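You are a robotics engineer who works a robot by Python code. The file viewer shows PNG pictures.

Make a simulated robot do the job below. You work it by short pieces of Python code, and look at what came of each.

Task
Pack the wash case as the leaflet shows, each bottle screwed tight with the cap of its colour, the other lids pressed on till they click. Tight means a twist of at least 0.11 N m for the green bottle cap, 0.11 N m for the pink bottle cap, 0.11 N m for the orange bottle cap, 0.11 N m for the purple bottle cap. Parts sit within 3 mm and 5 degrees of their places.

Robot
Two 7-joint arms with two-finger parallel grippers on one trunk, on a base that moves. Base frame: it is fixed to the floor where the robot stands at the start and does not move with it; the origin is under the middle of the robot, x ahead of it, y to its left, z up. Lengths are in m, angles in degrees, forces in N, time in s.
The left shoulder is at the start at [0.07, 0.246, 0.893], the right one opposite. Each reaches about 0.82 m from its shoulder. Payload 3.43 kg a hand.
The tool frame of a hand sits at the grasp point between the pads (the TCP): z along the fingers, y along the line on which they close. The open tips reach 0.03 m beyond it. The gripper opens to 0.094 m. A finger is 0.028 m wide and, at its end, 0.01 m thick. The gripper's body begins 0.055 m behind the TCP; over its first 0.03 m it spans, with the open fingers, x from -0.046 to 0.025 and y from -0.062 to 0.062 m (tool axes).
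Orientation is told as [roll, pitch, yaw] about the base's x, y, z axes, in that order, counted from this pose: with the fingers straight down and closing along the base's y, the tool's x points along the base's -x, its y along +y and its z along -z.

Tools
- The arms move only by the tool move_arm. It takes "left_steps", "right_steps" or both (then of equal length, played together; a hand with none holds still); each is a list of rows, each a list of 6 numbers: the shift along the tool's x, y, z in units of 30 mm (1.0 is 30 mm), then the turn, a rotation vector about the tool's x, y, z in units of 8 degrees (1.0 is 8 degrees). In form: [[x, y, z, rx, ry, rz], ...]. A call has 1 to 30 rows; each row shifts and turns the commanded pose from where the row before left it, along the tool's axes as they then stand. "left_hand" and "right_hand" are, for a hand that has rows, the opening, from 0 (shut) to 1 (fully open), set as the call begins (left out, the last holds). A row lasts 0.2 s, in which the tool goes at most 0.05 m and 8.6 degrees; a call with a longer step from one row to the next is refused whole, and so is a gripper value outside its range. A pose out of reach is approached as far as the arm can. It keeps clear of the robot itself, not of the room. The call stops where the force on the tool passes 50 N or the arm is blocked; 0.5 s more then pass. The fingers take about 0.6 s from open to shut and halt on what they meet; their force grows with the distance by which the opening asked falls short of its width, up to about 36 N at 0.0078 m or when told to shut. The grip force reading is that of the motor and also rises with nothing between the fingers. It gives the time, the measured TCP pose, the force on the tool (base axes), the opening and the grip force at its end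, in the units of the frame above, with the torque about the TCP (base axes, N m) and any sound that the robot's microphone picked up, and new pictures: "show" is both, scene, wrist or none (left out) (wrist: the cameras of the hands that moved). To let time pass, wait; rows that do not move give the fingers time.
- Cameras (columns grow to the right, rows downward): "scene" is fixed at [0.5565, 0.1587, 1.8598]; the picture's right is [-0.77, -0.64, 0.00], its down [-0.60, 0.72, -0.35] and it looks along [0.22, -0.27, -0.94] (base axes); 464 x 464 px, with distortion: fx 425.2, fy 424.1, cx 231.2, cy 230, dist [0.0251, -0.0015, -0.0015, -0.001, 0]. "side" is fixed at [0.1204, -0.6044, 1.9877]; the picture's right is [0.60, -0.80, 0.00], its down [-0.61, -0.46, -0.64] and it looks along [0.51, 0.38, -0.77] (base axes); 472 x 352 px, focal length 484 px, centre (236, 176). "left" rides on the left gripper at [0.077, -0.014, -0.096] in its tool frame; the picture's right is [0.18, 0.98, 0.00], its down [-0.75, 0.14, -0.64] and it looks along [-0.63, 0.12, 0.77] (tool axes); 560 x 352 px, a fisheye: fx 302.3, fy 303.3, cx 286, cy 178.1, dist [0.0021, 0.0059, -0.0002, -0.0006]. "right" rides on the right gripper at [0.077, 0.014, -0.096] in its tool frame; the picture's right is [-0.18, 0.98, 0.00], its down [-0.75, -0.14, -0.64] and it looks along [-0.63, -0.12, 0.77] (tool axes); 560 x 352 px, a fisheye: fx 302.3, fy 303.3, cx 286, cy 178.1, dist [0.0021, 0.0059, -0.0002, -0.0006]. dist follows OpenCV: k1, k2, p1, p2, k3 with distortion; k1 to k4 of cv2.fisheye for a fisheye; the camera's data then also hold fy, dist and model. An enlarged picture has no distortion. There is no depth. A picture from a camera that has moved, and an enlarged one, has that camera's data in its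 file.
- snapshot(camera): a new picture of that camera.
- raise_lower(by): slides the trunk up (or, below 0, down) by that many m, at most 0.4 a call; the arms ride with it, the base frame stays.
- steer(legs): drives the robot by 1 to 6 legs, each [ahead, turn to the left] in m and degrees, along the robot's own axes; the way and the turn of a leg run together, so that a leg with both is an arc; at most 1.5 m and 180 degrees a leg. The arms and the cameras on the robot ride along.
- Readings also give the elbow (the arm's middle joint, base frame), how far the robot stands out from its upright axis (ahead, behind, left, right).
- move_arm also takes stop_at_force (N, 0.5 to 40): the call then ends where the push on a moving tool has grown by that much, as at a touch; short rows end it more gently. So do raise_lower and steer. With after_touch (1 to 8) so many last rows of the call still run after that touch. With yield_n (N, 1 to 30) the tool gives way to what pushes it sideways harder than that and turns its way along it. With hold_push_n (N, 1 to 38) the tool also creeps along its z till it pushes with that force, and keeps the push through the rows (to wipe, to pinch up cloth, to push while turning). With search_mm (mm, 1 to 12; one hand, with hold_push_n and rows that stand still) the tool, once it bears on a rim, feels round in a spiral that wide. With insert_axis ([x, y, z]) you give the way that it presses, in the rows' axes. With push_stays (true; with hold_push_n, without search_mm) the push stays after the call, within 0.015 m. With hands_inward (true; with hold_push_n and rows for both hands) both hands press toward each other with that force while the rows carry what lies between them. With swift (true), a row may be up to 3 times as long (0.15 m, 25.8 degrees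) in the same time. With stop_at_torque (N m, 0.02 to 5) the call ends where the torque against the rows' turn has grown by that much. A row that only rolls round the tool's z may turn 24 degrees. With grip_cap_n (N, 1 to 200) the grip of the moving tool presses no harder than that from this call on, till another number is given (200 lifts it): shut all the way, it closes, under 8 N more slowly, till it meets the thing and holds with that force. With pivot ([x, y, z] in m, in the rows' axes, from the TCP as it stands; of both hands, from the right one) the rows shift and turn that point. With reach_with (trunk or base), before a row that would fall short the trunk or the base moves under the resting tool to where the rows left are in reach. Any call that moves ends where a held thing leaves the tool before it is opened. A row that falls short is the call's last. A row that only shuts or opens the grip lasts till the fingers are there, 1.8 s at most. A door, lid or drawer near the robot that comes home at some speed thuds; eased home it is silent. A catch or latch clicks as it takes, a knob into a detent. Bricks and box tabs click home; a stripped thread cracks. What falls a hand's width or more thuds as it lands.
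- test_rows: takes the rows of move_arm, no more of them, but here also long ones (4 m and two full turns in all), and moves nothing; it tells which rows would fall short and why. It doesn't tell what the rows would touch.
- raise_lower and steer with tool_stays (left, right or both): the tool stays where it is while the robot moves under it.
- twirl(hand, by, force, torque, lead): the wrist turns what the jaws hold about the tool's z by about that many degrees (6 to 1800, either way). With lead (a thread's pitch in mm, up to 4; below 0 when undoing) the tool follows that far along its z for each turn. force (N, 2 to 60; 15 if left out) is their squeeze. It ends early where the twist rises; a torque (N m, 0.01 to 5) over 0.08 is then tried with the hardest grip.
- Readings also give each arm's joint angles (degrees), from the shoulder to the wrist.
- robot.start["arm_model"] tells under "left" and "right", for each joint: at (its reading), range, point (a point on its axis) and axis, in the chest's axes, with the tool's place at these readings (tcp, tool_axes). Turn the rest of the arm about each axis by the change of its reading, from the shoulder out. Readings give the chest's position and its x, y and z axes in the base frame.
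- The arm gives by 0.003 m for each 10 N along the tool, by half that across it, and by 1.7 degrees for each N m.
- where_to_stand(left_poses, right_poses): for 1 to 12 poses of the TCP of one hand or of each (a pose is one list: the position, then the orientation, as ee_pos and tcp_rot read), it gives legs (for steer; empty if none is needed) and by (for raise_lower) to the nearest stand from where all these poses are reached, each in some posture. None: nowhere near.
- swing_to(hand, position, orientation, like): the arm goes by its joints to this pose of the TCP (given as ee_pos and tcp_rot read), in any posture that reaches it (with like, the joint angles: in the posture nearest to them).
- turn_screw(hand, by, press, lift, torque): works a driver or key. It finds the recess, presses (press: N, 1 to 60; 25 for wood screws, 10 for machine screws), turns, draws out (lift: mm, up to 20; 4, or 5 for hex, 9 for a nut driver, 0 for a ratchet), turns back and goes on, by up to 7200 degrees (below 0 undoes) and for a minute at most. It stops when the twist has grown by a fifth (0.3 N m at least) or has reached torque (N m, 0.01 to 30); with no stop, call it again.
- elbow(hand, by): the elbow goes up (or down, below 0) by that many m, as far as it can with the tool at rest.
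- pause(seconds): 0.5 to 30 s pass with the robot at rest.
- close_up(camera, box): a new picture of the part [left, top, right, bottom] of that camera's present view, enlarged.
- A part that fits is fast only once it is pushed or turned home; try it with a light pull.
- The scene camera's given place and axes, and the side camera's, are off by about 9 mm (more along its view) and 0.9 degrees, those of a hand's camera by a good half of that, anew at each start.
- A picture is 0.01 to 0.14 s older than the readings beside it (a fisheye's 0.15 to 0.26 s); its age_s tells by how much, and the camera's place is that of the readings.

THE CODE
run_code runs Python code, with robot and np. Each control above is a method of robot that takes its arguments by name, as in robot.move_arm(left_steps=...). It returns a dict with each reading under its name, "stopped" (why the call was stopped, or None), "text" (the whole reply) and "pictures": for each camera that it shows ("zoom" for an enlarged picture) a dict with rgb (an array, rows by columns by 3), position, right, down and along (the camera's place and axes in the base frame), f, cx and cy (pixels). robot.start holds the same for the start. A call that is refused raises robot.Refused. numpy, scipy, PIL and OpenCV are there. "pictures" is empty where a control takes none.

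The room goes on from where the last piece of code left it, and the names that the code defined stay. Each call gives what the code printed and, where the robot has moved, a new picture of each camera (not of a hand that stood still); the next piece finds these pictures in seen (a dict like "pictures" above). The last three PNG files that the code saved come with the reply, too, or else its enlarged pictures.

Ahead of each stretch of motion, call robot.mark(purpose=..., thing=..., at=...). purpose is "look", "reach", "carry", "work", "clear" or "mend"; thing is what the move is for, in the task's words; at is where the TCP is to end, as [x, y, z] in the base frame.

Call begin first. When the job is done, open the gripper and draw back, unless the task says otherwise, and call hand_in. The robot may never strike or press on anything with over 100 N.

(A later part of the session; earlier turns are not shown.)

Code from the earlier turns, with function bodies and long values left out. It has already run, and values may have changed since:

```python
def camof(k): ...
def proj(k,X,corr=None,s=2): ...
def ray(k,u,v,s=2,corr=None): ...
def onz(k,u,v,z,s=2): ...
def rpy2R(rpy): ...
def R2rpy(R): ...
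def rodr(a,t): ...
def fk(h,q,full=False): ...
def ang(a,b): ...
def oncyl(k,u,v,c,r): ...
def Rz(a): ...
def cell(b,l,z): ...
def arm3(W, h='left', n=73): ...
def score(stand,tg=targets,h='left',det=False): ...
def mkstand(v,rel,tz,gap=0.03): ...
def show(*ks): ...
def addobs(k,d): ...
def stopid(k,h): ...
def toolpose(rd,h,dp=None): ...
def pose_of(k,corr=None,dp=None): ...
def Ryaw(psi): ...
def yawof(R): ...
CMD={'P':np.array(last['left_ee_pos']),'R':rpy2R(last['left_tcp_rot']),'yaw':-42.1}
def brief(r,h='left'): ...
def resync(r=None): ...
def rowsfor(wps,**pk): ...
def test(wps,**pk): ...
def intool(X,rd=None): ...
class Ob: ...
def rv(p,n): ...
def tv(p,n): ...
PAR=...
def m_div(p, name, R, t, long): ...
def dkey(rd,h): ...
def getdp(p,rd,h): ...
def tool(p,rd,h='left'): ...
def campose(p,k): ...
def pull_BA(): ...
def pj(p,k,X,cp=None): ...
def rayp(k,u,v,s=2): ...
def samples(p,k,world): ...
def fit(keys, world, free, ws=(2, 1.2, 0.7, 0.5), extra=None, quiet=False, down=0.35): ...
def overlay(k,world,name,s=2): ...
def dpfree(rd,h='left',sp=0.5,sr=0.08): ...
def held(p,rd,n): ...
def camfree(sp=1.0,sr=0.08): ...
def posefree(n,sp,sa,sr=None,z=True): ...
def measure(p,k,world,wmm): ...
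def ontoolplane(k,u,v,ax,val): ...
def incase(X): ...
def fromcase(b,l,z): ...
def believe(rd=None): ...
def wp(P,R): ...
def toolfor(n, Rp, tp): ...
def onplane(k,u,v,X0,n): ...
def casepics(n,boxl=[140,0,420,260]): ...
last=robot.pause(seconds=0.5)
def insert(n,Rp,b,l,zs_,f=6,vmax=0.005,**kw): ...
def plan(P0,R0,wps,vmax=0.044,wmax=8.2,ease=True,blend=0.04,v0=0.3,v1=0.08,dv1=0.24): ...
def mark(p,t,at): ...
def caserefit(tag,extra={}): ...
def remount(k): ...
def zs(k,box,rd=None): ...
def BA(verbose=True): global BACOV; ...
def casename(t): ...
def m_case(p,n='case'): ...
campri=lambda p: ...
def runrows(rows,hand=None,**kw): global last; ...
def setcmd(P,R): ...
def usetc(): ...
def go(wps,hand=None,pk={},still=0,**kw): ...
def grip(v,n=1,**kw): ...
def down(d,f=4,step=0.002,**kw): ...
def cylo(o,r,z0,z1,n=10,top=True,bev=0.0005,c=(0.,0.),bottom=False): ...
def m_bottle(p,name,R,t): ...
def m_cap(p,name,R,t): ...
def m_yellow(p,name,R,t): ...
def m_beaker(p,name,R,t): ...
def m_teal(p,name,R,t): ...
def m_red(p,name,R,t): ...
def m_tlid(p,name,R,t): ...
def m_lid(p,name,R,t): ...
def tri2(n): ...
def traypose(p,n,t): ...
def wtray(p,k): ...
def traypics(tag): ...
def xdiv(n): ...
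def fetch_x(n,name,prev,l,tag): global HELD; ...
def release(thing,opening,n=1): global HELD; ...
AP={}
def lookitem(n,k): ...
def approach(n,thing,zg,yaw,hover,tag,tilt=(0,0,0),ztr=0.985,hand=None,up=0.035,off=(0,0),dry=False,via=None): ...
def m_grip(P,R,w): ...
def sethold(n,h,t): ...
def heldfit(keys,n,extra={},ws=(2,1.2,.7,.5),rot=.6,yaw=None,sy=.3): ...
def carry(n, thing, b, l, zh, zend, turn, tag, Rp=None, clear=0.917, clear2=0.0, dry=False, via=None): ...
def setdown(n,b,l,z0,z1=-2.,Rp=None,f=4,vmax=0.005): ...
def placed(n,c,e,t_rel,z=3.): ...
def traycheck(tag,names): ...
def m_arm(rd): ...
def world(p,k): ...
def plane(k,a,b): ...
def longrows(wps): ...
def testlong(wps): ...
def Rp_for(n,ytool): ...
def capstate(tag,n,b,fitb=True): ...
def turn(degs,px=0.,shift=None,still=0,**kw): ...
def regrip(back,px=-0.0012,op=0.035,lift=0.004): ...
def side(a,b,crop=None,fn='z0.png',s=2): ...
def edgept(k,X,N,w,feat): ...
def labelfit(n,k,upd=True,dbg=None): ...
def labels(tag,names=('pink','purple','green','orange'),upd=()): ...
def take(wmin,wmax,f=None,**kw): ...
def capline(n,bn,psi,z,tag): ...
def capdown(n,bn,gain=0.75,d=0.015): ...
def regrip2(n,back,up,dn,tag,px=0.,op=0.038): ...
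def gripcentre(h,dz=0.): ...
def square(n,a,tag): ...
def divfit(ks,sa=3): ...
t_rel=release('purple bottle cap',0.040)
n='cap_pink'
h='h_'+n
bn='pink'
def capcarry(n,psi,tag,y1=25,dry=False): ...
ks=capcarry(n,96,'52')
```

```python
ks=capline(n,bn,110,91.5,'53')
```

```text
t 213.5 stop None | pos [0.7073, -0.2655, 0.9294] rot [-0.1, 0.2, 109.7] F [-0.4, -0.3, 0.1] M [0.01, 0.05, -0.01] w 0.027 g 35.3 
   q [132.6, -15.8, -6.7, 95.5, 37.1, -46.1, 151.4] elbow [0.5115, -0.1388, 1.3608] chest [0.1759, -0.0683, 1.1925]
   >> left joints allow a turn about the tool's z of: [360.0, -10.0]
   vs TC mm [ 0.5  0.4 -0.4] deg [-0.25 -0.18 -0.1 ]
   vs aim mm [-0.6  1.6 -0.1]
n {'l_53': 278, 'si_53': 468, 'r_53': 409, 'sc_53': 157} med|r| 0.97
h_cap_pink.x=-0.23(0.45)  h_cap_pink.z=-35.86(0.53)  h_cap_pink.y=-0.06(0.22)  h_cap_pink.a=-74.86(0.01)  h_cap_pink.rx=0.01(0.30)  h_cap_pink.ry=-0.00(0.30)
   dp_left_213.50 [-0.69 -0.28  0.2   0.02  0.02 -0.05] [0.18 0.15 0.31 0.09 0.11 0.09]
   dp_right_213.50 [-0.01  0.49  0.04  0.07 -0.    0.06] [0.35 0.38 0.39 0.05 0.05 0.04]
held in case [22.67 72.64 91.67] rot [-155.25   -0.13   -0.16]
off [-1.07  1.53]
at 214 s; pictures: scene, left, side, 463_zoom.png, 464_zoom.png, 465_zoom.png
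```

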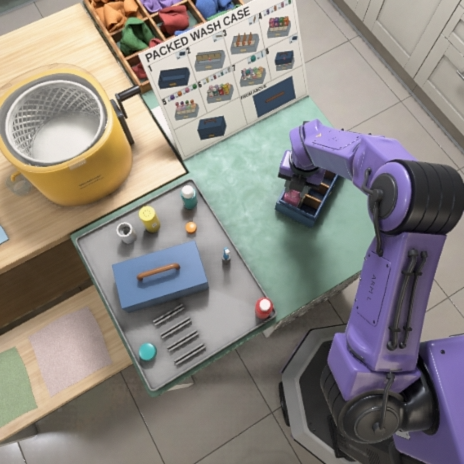

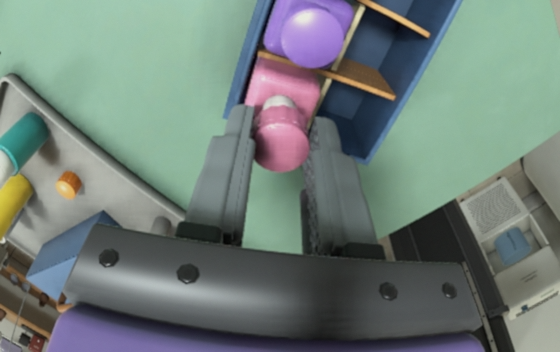

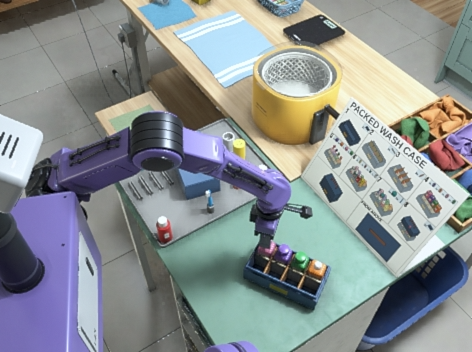

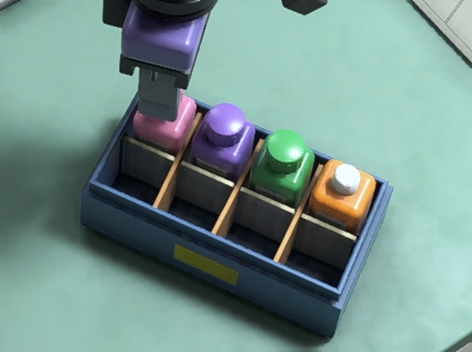

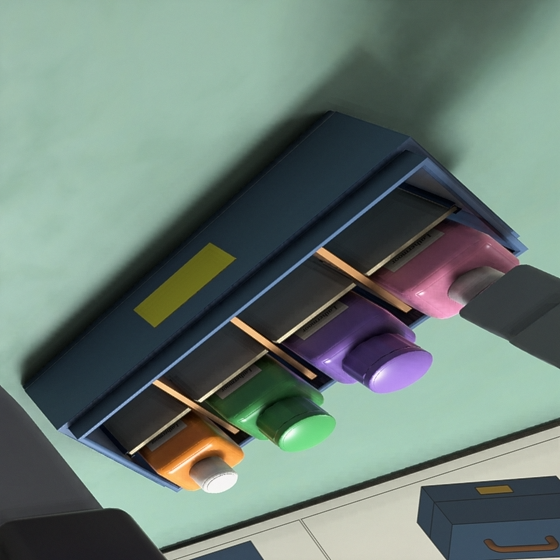

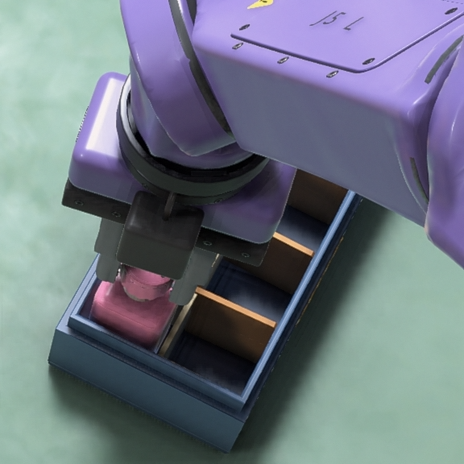

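```python
r=capdown(n,bn,gain=0.7,d=0.018); ks=casepics('54'); R,t=heldfit(ks,h,yaw=.01,rot=.3); overlay(ks[0],world,'z0.png'); o=labels('54',upd=(bn,))
degs=[8,14]+[18]*15+[14]*5+[12,8]
print(sum(degs),robot.test_rows(left_steps=[[0,0,0,0,0,d/8] for d in degs])['text'])
```

```text
t 215.2 stop stopped in row 6 (left hand): the force on the tool changed by as much as was asked; the commanded pose now lies on the row's line, as far along as the tool got | pos [0.7084, -0.2681, 0.9192] rot [0.0, 0.1, 109.7] F [-0.2, 0.7, 1.0] M [0.06, -0.01, 0.01] w 0.027 g 36.0 
   q [130.9, -15.8, -6.9, 94.6, 37.0, -45.4, 151.2] elbow [0.5137, -0.1377, 1.3546] chest [0.176, -0.0681, 1.1924]
   >> left joints allow a turn about the tool's z of: [360.0, -20.0]
   >> stopped in row 6 (left hand): the force on the tool changed by as much as was asked; the commanded pose now lies on the row's line, as far along as the tool got
   vs TC mm [ 0.5 -1.4  5.1] deg [-0.15 -0.02 -0.08]
foot z about 81.5
n {'l_54': 282, 'si_54': 467, 'r_54': 406, 'sc_54': 149} med|r| 0.91
h_cap_pink.x=-0.27(0.52)  h_cap_pink.z=-35.84(0.59)  h_cap_pink.y=-0.05(0.22)  h_cap_pink.a=-74.86(0.01)  h_cap_pink.rx=0.02(0.30)  h_cap_pink.ry=0.00(0.30)
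   dp_left_215.20 [-0.73  0.82  0.64  0.03  0.04  0.02] [0.14 0.13 0.22 0.09 0.1  0.08]
   dp_right_215.20 [-0.21  0.48  0.15  0.08  0.    0.07] [0.35 0.38 0.39 0.05 0.05 0.04]
held in case [23.37 71.09 81.92] rot [-155.18    0.     -0.06]
pink: b 23.2 l 71.6 turn 1.8  (rms 0.07, label width 24.1)
purple: b 25.1 l 23.8 turn 0.6  (rms 0.05, label width 24.3)
green: b 24.3 l -24.0 turn -0.2  (rms 0.06, label width 24.2)
orange: b 24.3 l -71.4 turn -1.5  (rms 0.05, label width 24.0)
382 every row is in reach
at 215 s; pictures: scene, left, side, z0.png, z1.png
```

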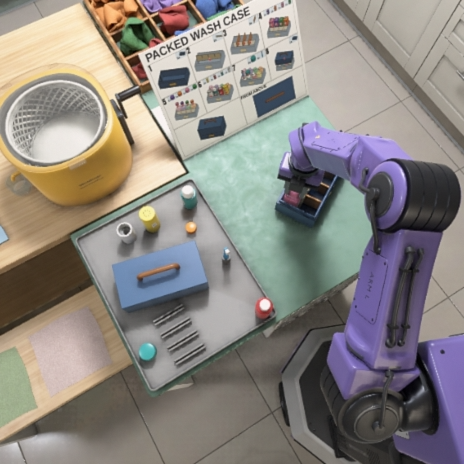

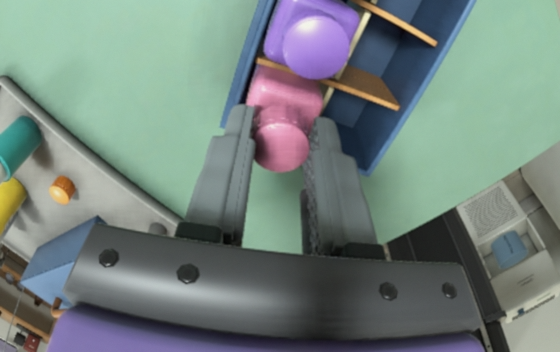

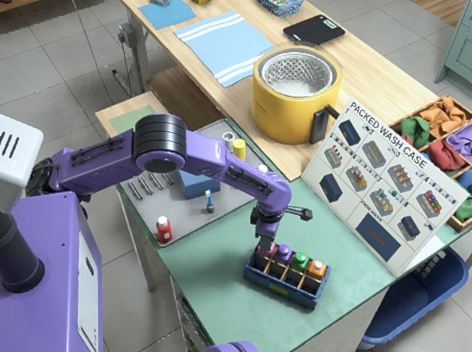

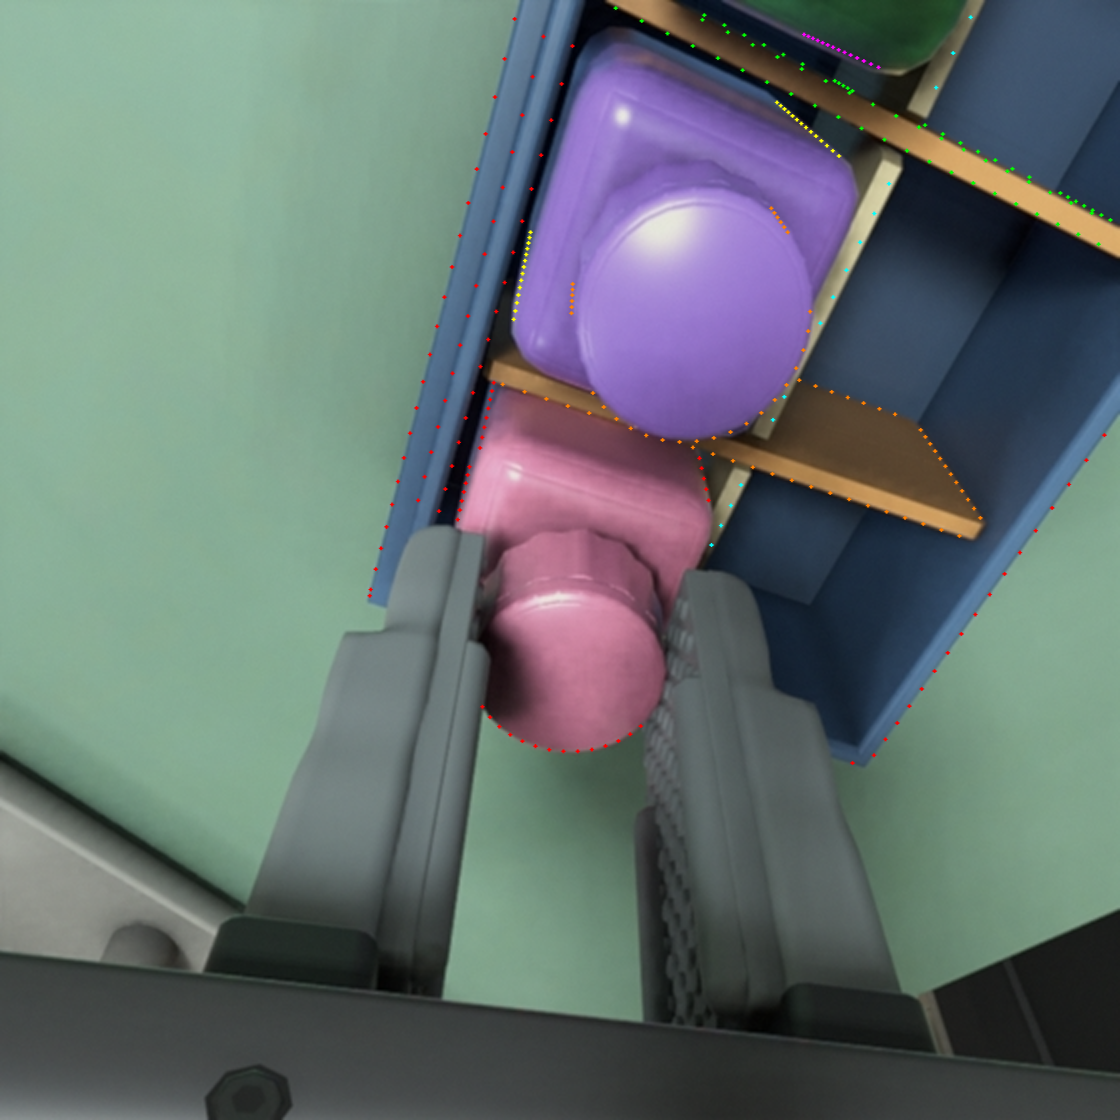

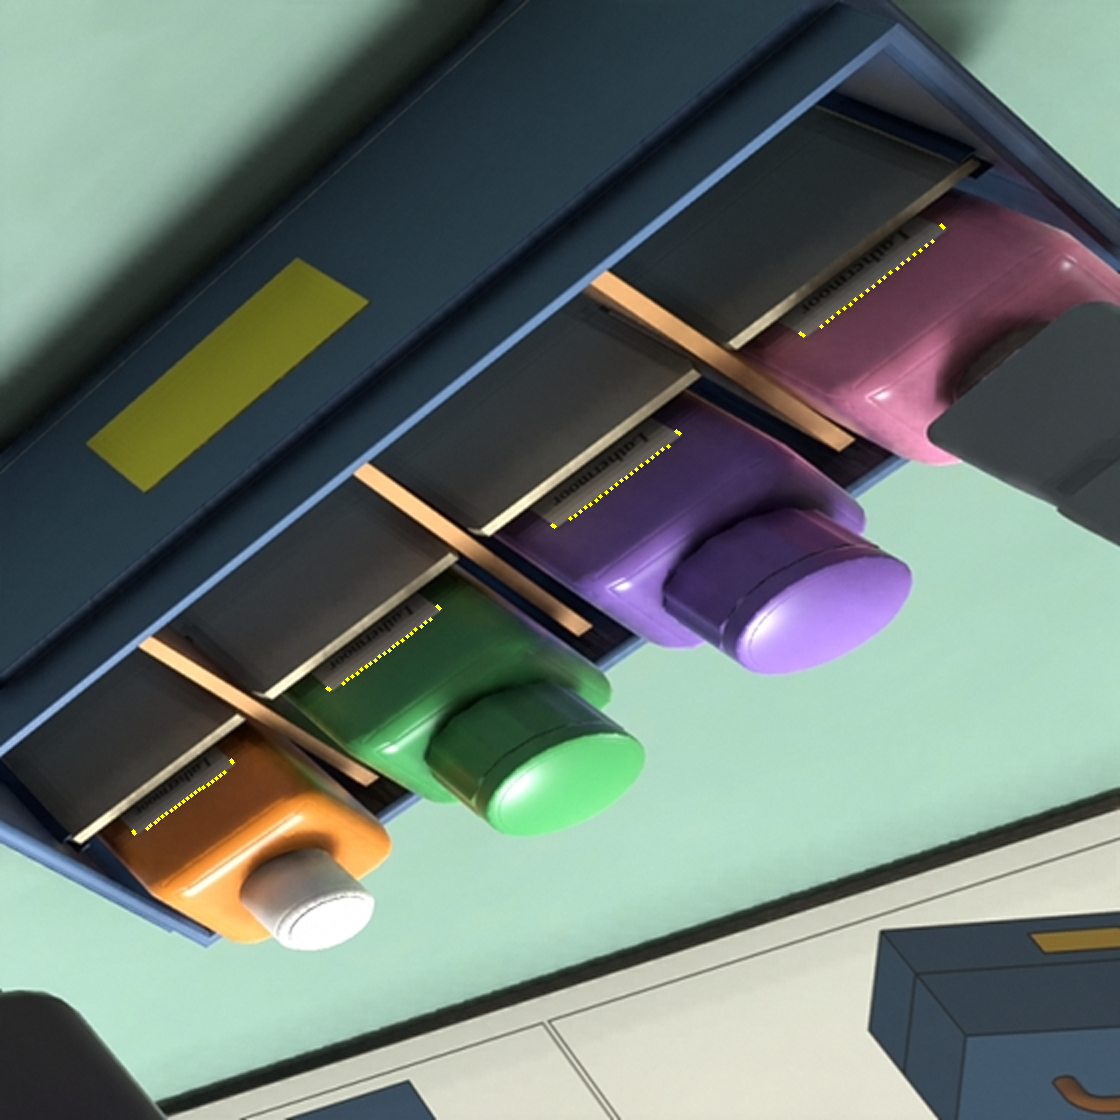

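```python
mark('work','pink bottle cap',CMD['P'])
r=turn(degs,shift=rv(PAR,'case')@[0.0005,0.0005,0],hold_push_n=5,stop_at_torque=0.14)
ks=casepics('55'); PAR['c_pink.a']=-192; R,t=heldfit(ks,h,yaw=.01,rot=.3); o=labels('55',upd=(bn,)); overlay(ks[0],world,'z0.png')
```

```text
t 220.7 stop None | pos [0.709, -0.2657, 0.9174] rot [0.1, 0.3, 88.2] F [0.1, -0.3, 4.6] M [-0.03, -0.01, 0.0] w 0.027 g 36.6 
   q [109.4, 38.7, 50.3, 94.4, -54.7, -73.4, -162.5] elbow [0.6774, 0.0341, 1.2555] chest [0.1756, -0.0681, 1.1925]
   >> left joints allow a turn about the tool's z of: [10.0, -360.0]
   vs TC mm [ 0.2  1.8 -1.8] deg [-0.33  0.12  0.43]
   turned 381.5 yaw now -272.2
n {'l_55': 122, 'si_55': 461, 'r_55': 406, 'sc_55': 193} med|r| 0.83
h_cap_pink.x=-0.36(0.28)  h_cap_pink.z=-36.14(0.35)  h_cap_pink.y=-0.02(0.20)  h_cap_pink.a=-74.86(0.01)  h_cap_pink.rx=0.02(0.30)  h_cap_pink.ry=0.00(0.30)
   dp_left_220.70 [-0.18 -0.76 -0.23 -0.02  0.02  0.01] [0.16 0.16 0.37 0.11 0.11 0.11]
   dp_right_220.70 [-0.1   0.38  0.16  0.07 -0.01  0.05] [0.35 0.38 0.39 0.05 0.05 0.04]
held in case [24.7  71.64 78.95] rot [-176.69    0.16   -0.29]
pink: b 23.7 l 71.9 turn -16.0  (rms 0.09, label width 24.1)
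purple: b 25.2 l 23.7 turn 0.5  (rms 0.04, label width 24.3)
green: b 24.3 l -24.1 turn -0.2  (rms 0.05, label width 24.2)
orange: b 24.2 l -71.4 turn -1.1  (rms 0.05, label width 24.1)
at 221 s; pictures: scene, left, side, z1.png, z0.png
```

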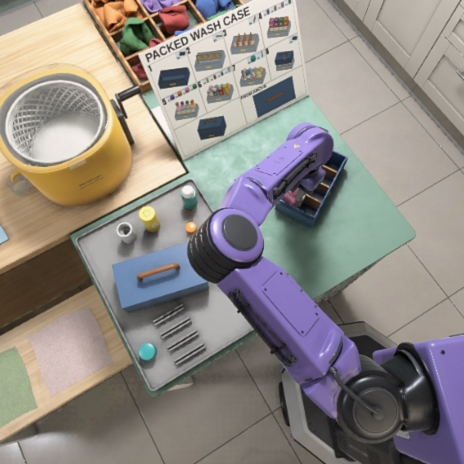

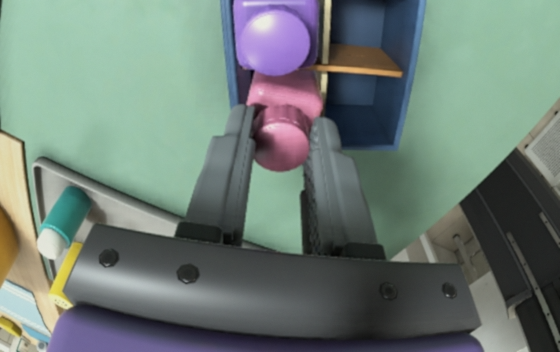

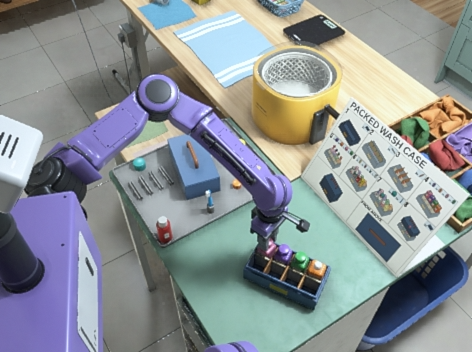

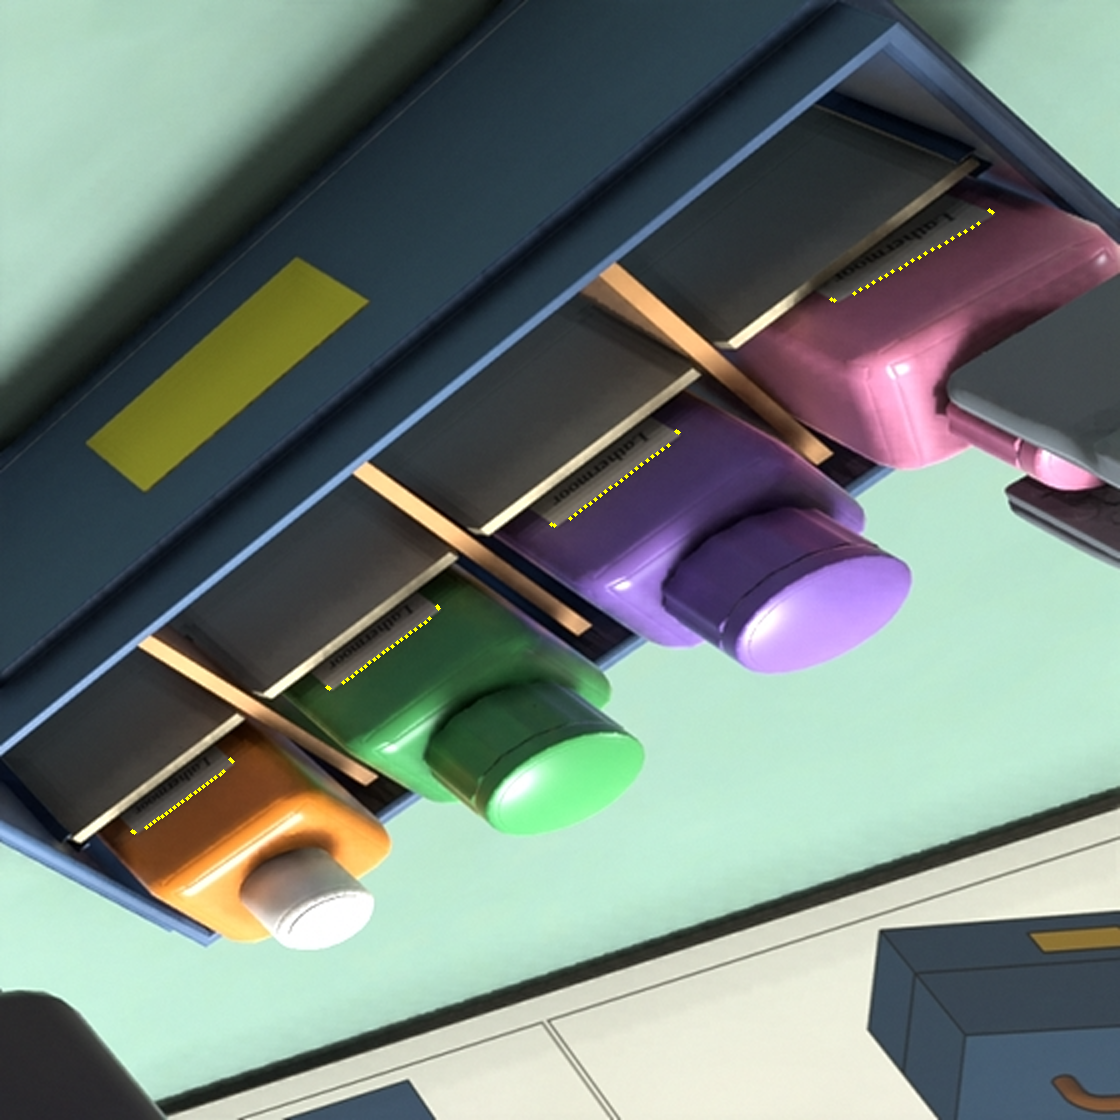

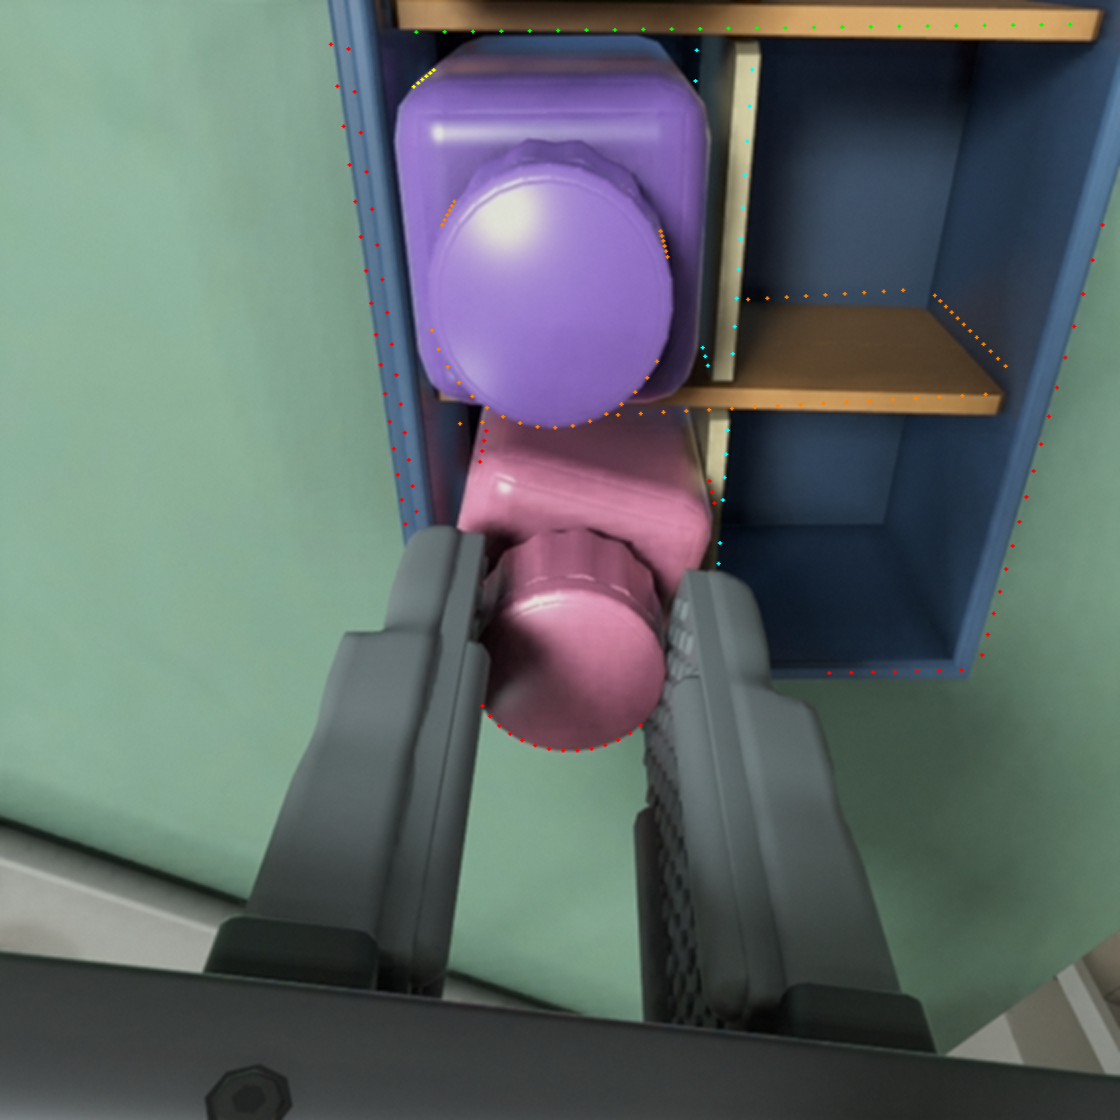

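```python
PAR['p3.a']=-1.3; PAR['p3.y']=48.4
ks=regrip2(n,382,0.012,0.012,'56'); overlay(ks[0],world,'z0.png'); o=labels('56',upd=(bn,))
```

```text
every row is in reach
t 225.1 stop None | pos [0.708, -0.2658, 0.9181] rot [-0.1, -0.3, 110.2] F [-0.6, -0.2, 0.5] M [-0.04, 0.02, 0.03] w 0.0379 g 0.1 
   q [130.4, -16.2, -7.3, 94.2, 37.5, -45.7, 151.5] elbow [0.5117, -0.1435, 1.3512] chest [0.1759, -0.0682, 1.1923]
   >> left joints allow a turn about the tool's z of: [360.0, -20.0]
   vs TC mm [-1.  -0.1 -2.3] deg [0.33 0.   0.36]
n {'l_56': 279, 'si_56': 458, 'r_56': 401, 'sc_56': 128} med|r| 0.94
h_cap_pink.x=-0.30(0.52)  h_cap_pink.y=-0.26(0.16)  h_cap_pink.z=-36.47(0.62)
   dp_left_225.10 [ 0.23 -1.18 -0.29 -0.04 -0.01  0.02] [0.15 0.13 0.25 0.08 0.1  0.09]
   dp_right_225.10 [ 0.1   0.42 -0.05  0.05  0.    0.05] [0.35 0.38 0.39 0.05 0.05 0.04]
cap [23.81 71.49 79.26] tool [ 24.08  71.06 115.73]
pink: b 23.6 l 71.9 turn -15.9  (rms 0.07, label width 24.1)
purple: b 25.1 l 23.6 turn 0.3  (rms 0.07, label width 24.3)
green: b 24.2 l -24.0 turn -0.1  (rms 0.09, label width 24.3)
orange: b 24.2 l -71.5 turn -1.6  (rms 0.05, label width 24.2)
at 225 s; pictures: scene, left, side, z0.png, z1.png
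```

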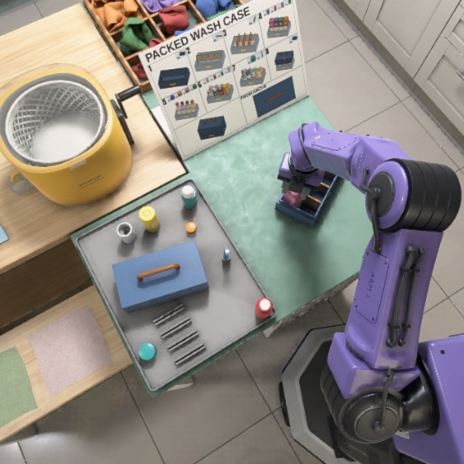

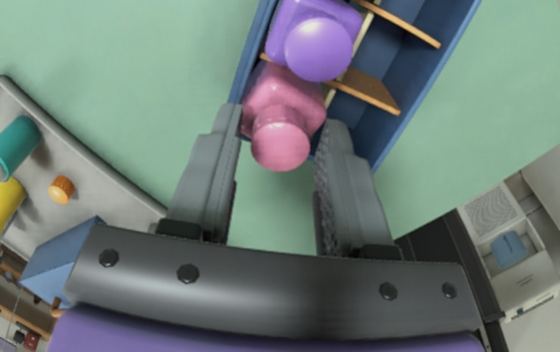

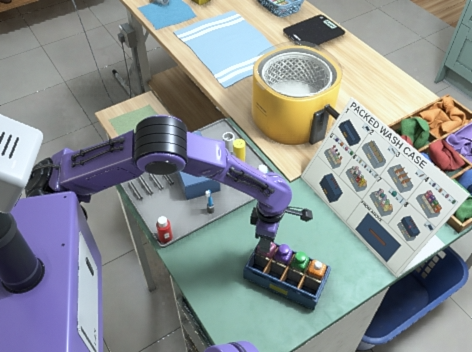

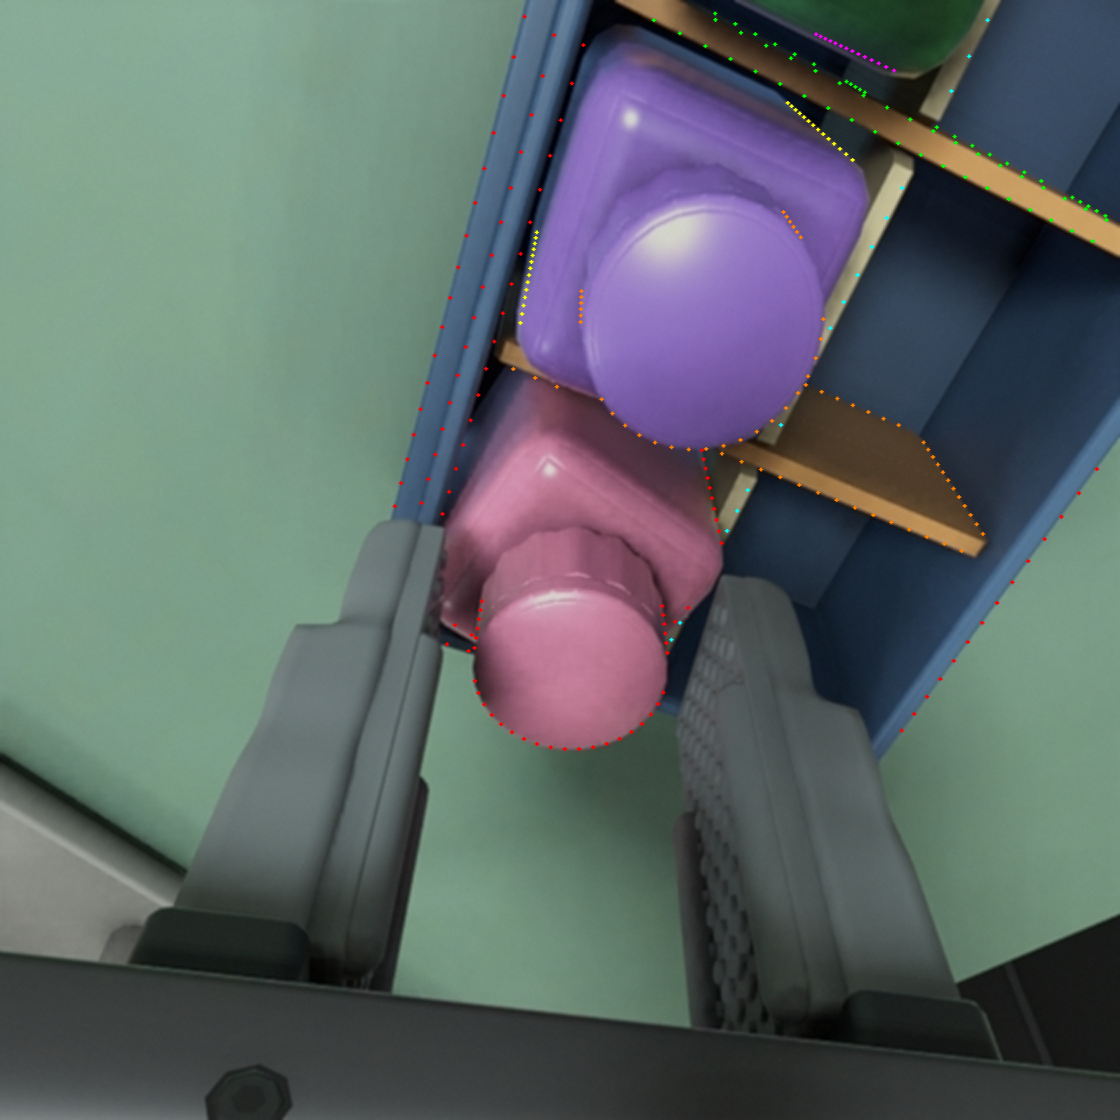

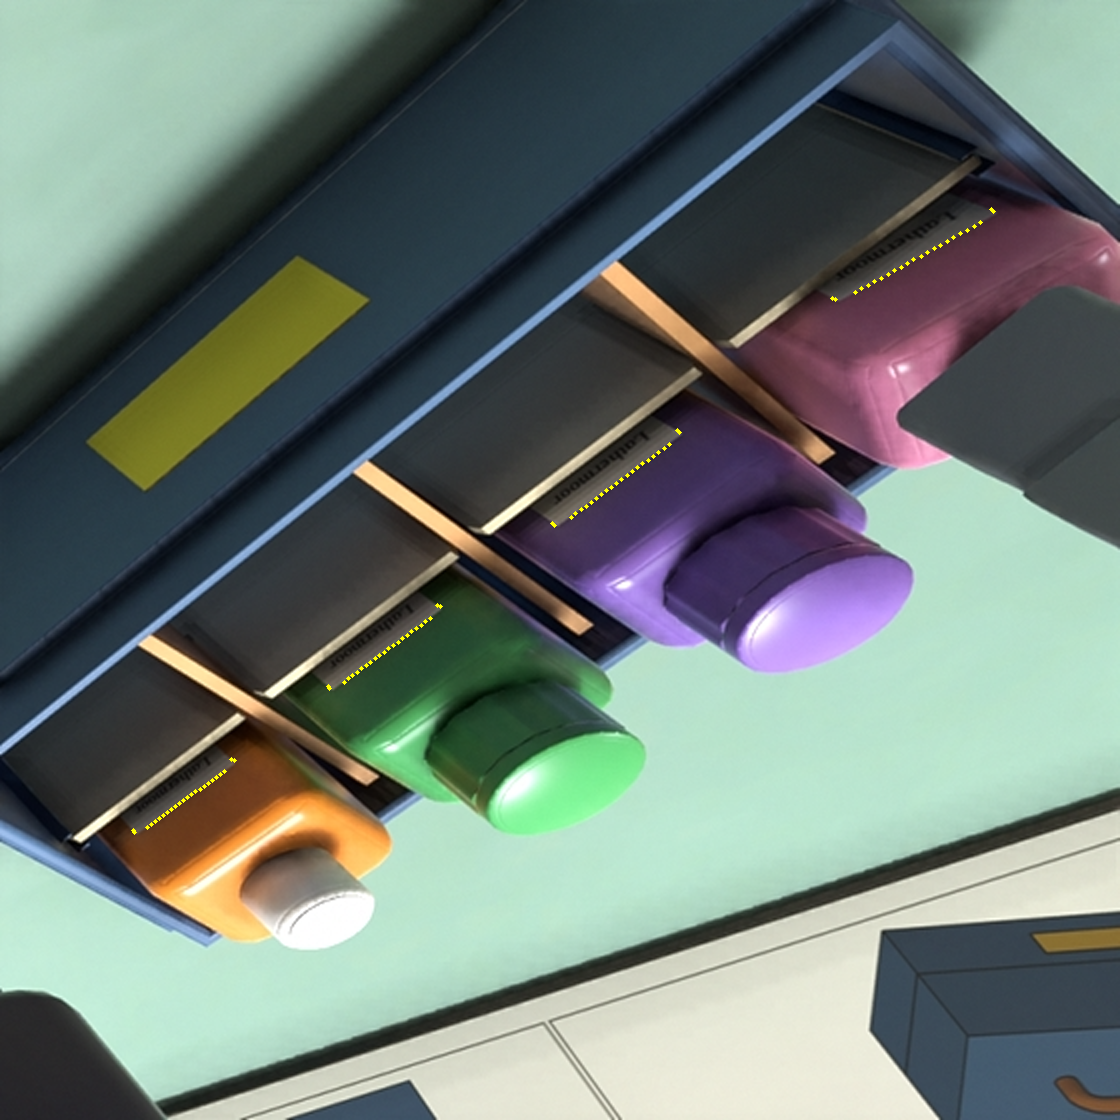

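```python
r=grip(0); PAR[h+'.y']=0.; usetc()
degs2=[8,14]+[18]*16+[11]+[7]*9
r=turn(degs2,hold_push_n=6,stop_at_torque=0.15)
def afterstop(n,tag):
    h='h_'+n; bn=n[4:]; ks=casepics(tag); rd=last; fr={**dpfree(rd,'left',.8,.15),**dpfree(rd,'right'),h+'.x':(None,1.),h+'.z':(None,.7)}; k5=dkey(rd,'left')+'.5'; fr[k5]=(0.,4.); best=None
    for a0 in(-4.,-2.,0.):
        for i in range(6): PAR[dkey(rd,'left')+'.%d'%i]=0.
        PAR[k5]=a0; fit(ks,world,fr,ws=(3,2,1.2,.7,.5),quiet=True); m=len(measure(PAR,ks[0],world,.5)[0]); print(a0,round(PAR[k5],2),m)
        if best is None or m>best[0]: best=(m,{q:PAR[q] for q in fr})
    PAR.update(best[1]); o=labels(tag,upd=(bn,)); R,t=held(PAR,rd,h); print('cap',incase(t).round(2),'picture yaw - now',round(PAR[k5],2),'h.x',round(PAR[h+'.x'],2)); overlay(ks[0],world,'z0.png'); return o[bn][2],PAR[k5]
ab,dy=afterstop(n,'57')
```

```text
t 225.6 stop None | pos [0.7082, -0.2656, 0.9181] rot [-0.1, -0.3, 110.2] F [-1.6, -0.5, -0.1] M [-0.02, 0.05, 0.02] w 0.026 g 36.2 
   q [130.3, -16.1, -7.3, 94.2, 37.5, -45.8, 151.5] elbow [0.5154, -0.1426, 1.3523] chest [0.1757, -0.0683, 1.1923]
   >> left joints allow a turn about the tool's z of: [360.0, -20.0]
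   vs TC mm [0.2 0.2 0. ] deg [0.28 0.   0.31]
t 231.0 stop stopped in row 24 (left hand): the torque grew by the amount asked; the commanded pose is now the measured one | pos [0.7093, -0.2676, 0.9159] rot [-0.1, 0.1, 123.2] F [-0.7, 0.1, 0.5] M [0.03, 0.05, -0.05] w 0.026 g 36.0 
   q [112.8, 35.8, 44.9, 94.3, -52.2, -69.3, -129.8] elbow [0.6701, 0.0236, 1.2713] chest [0.1758, -0.0681, 1.1922]
   >> left joints allow a turn about the tool's z of: [50.0, -340.0]
   >> stopped in row 24 (left hand): the torque grew by the amount asked; the commanded pose is now the measured one
   vs TC mm [ 1.2 -1.9 -2.2] deg [-0.11 -0.15  9.26]
   turned 347.0 yaw now -236.8
-4.0 -1.62 233
-2.0 -1.6 229
0.0 -1.6 227
pink: b 23.7 l 71.9 turn -16.6  (rms 0.06, label width 24.2)
purple: b 25.1 l 23.7 turn 0.7  (rms 0.05, label width 24.3)
green: b 24.3 l -24.1 turn -0.1  (rms 0.03, label width 24.2)
orange: b 24.2 l -71.4 turn -1.2  (rms 0.08, label width 24.0)
cap [24.32 71.22 76.58] picture yaw - now -1.62 h.x 0.1
at 231 s; pictures: scene, left, side, z1.png, z0.png
```

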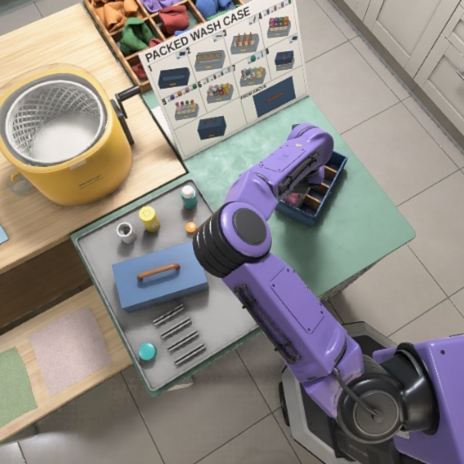

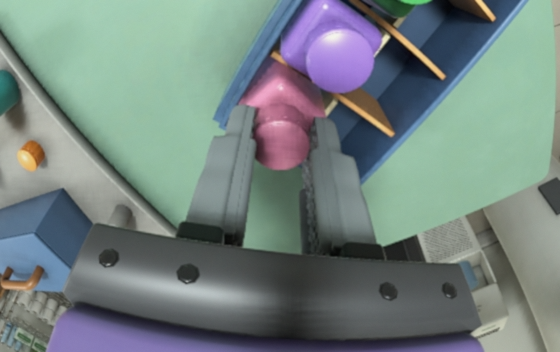

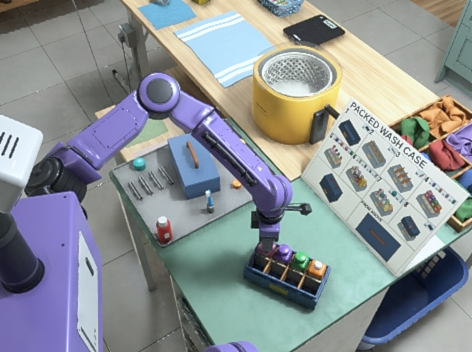

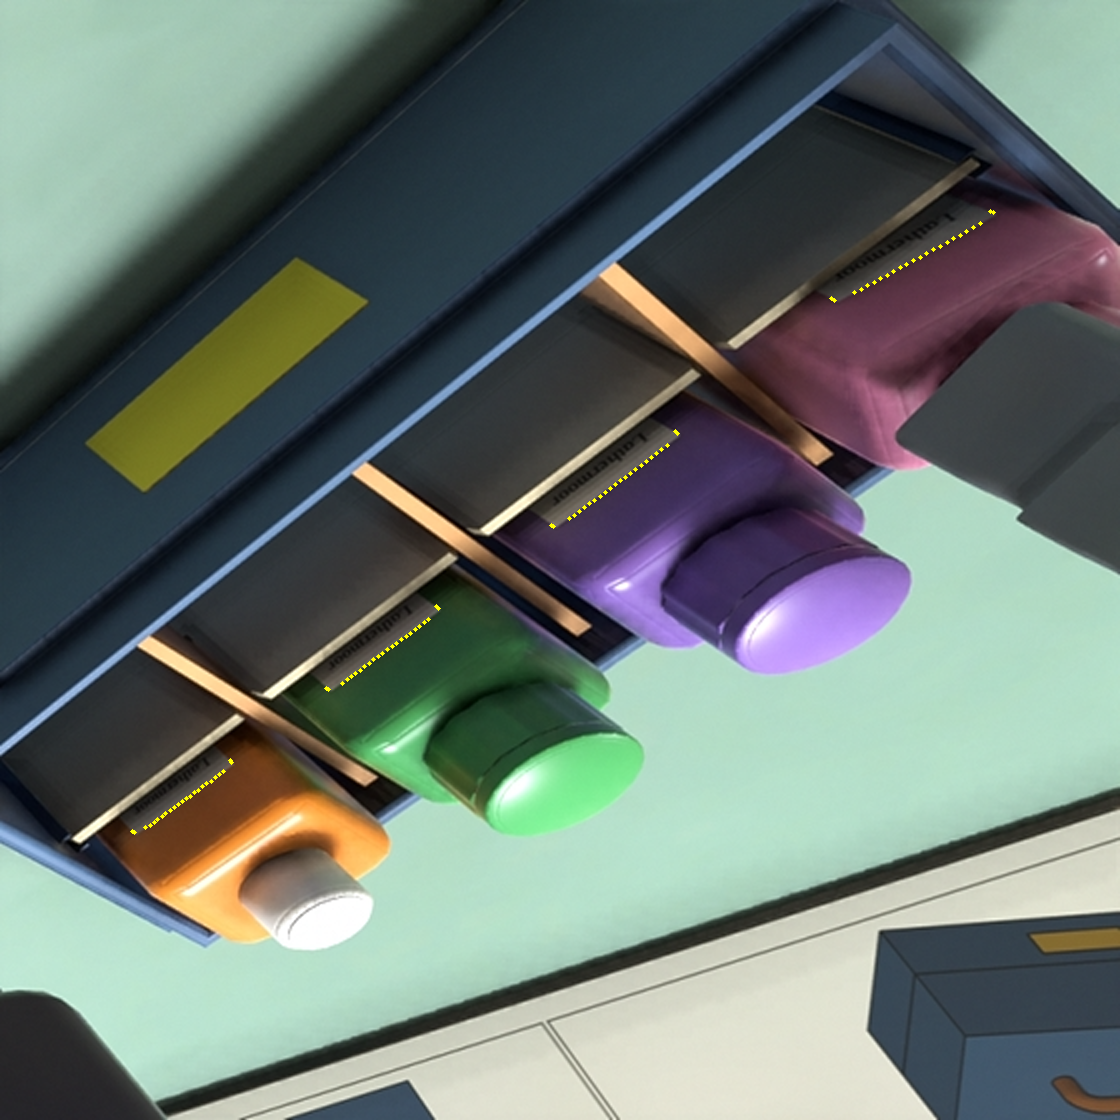

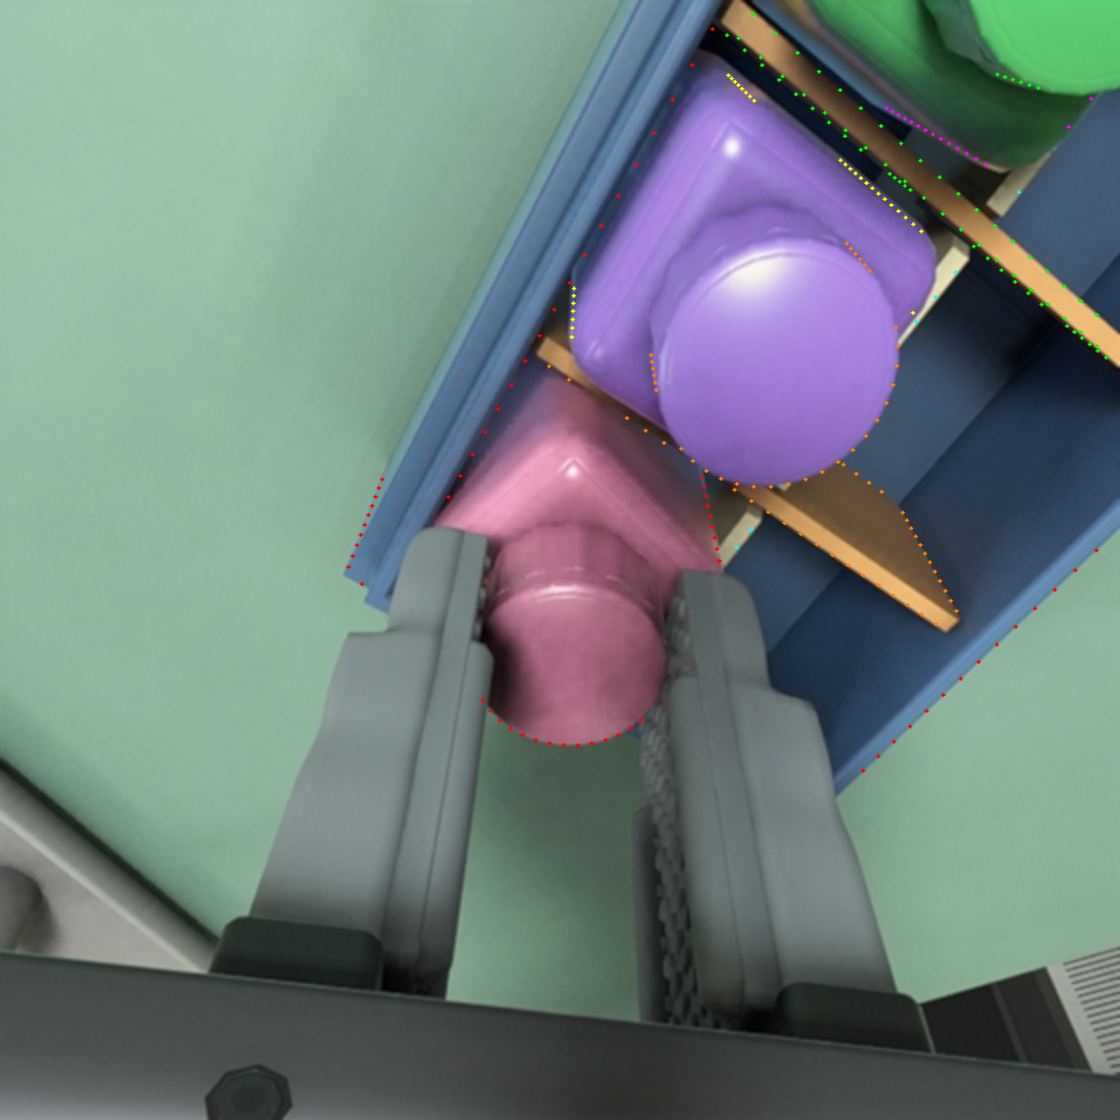

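```python
r=turn([1.5,1.2]+[1.]*8,hold_push_n=5,stop_at_torque=0.15)
ab,dy=afterstop(n,'58'); side('l_57','l_58',(180,170,380,410),'z2.png',3)
```

```text
t 232.6 stop stopped in row 6 (left hand): the torque grew by the amount asked; the commanded pose is now the measured one | pos [0.7091, -0.2674, 0.9159] rot [0.1, 0.1, 119.4] F [-1.5, -0.8, 1.2] M [0.02, 0.06, 0.01] w 0.026 g 35.6 
   q [112.6, 36.1, 45.3, 94.4, -52.4, -69.5, -133.4] elbow [0.6682, 0.0239, 1.2692] chest [0.1761, -0.0682, 1.1922]
   >> left joints allow a turn about the tool's z of: [40.0, -340.0]
   >> stopped in row 6 (left hand): the torque grew by the amount asked; the commanded pose is now the measured one
   vs TC mm [-0.2  0.2  0. ] deg [-0.11  0.18  2.9 ]
   turned 3.8 yaw now -240.6
-4.0 -0.19 201
-2.0 -0.19 199
0.0 -0.18 200
pink: b 23.7 l 71.1 turn -16.9  (rms 0.06, label width 24.1)
purple: b 25.2 l 23.8 turn 0.6  (rms 0.06, label width 24.3)
green: b 24.3 l -24.1 turn -0.3  (rms 0.10, label width 24.2)
orange: b 24.2 l -71.3 turn -1.1  (rms 0.04, label width 24.0)
cap [24.81 70.69 77.25] picture yaw - now -0.19 h.x 0.18
at 233 s; pictures: scene, left, side, z1.png, z0.png, z2.png
```

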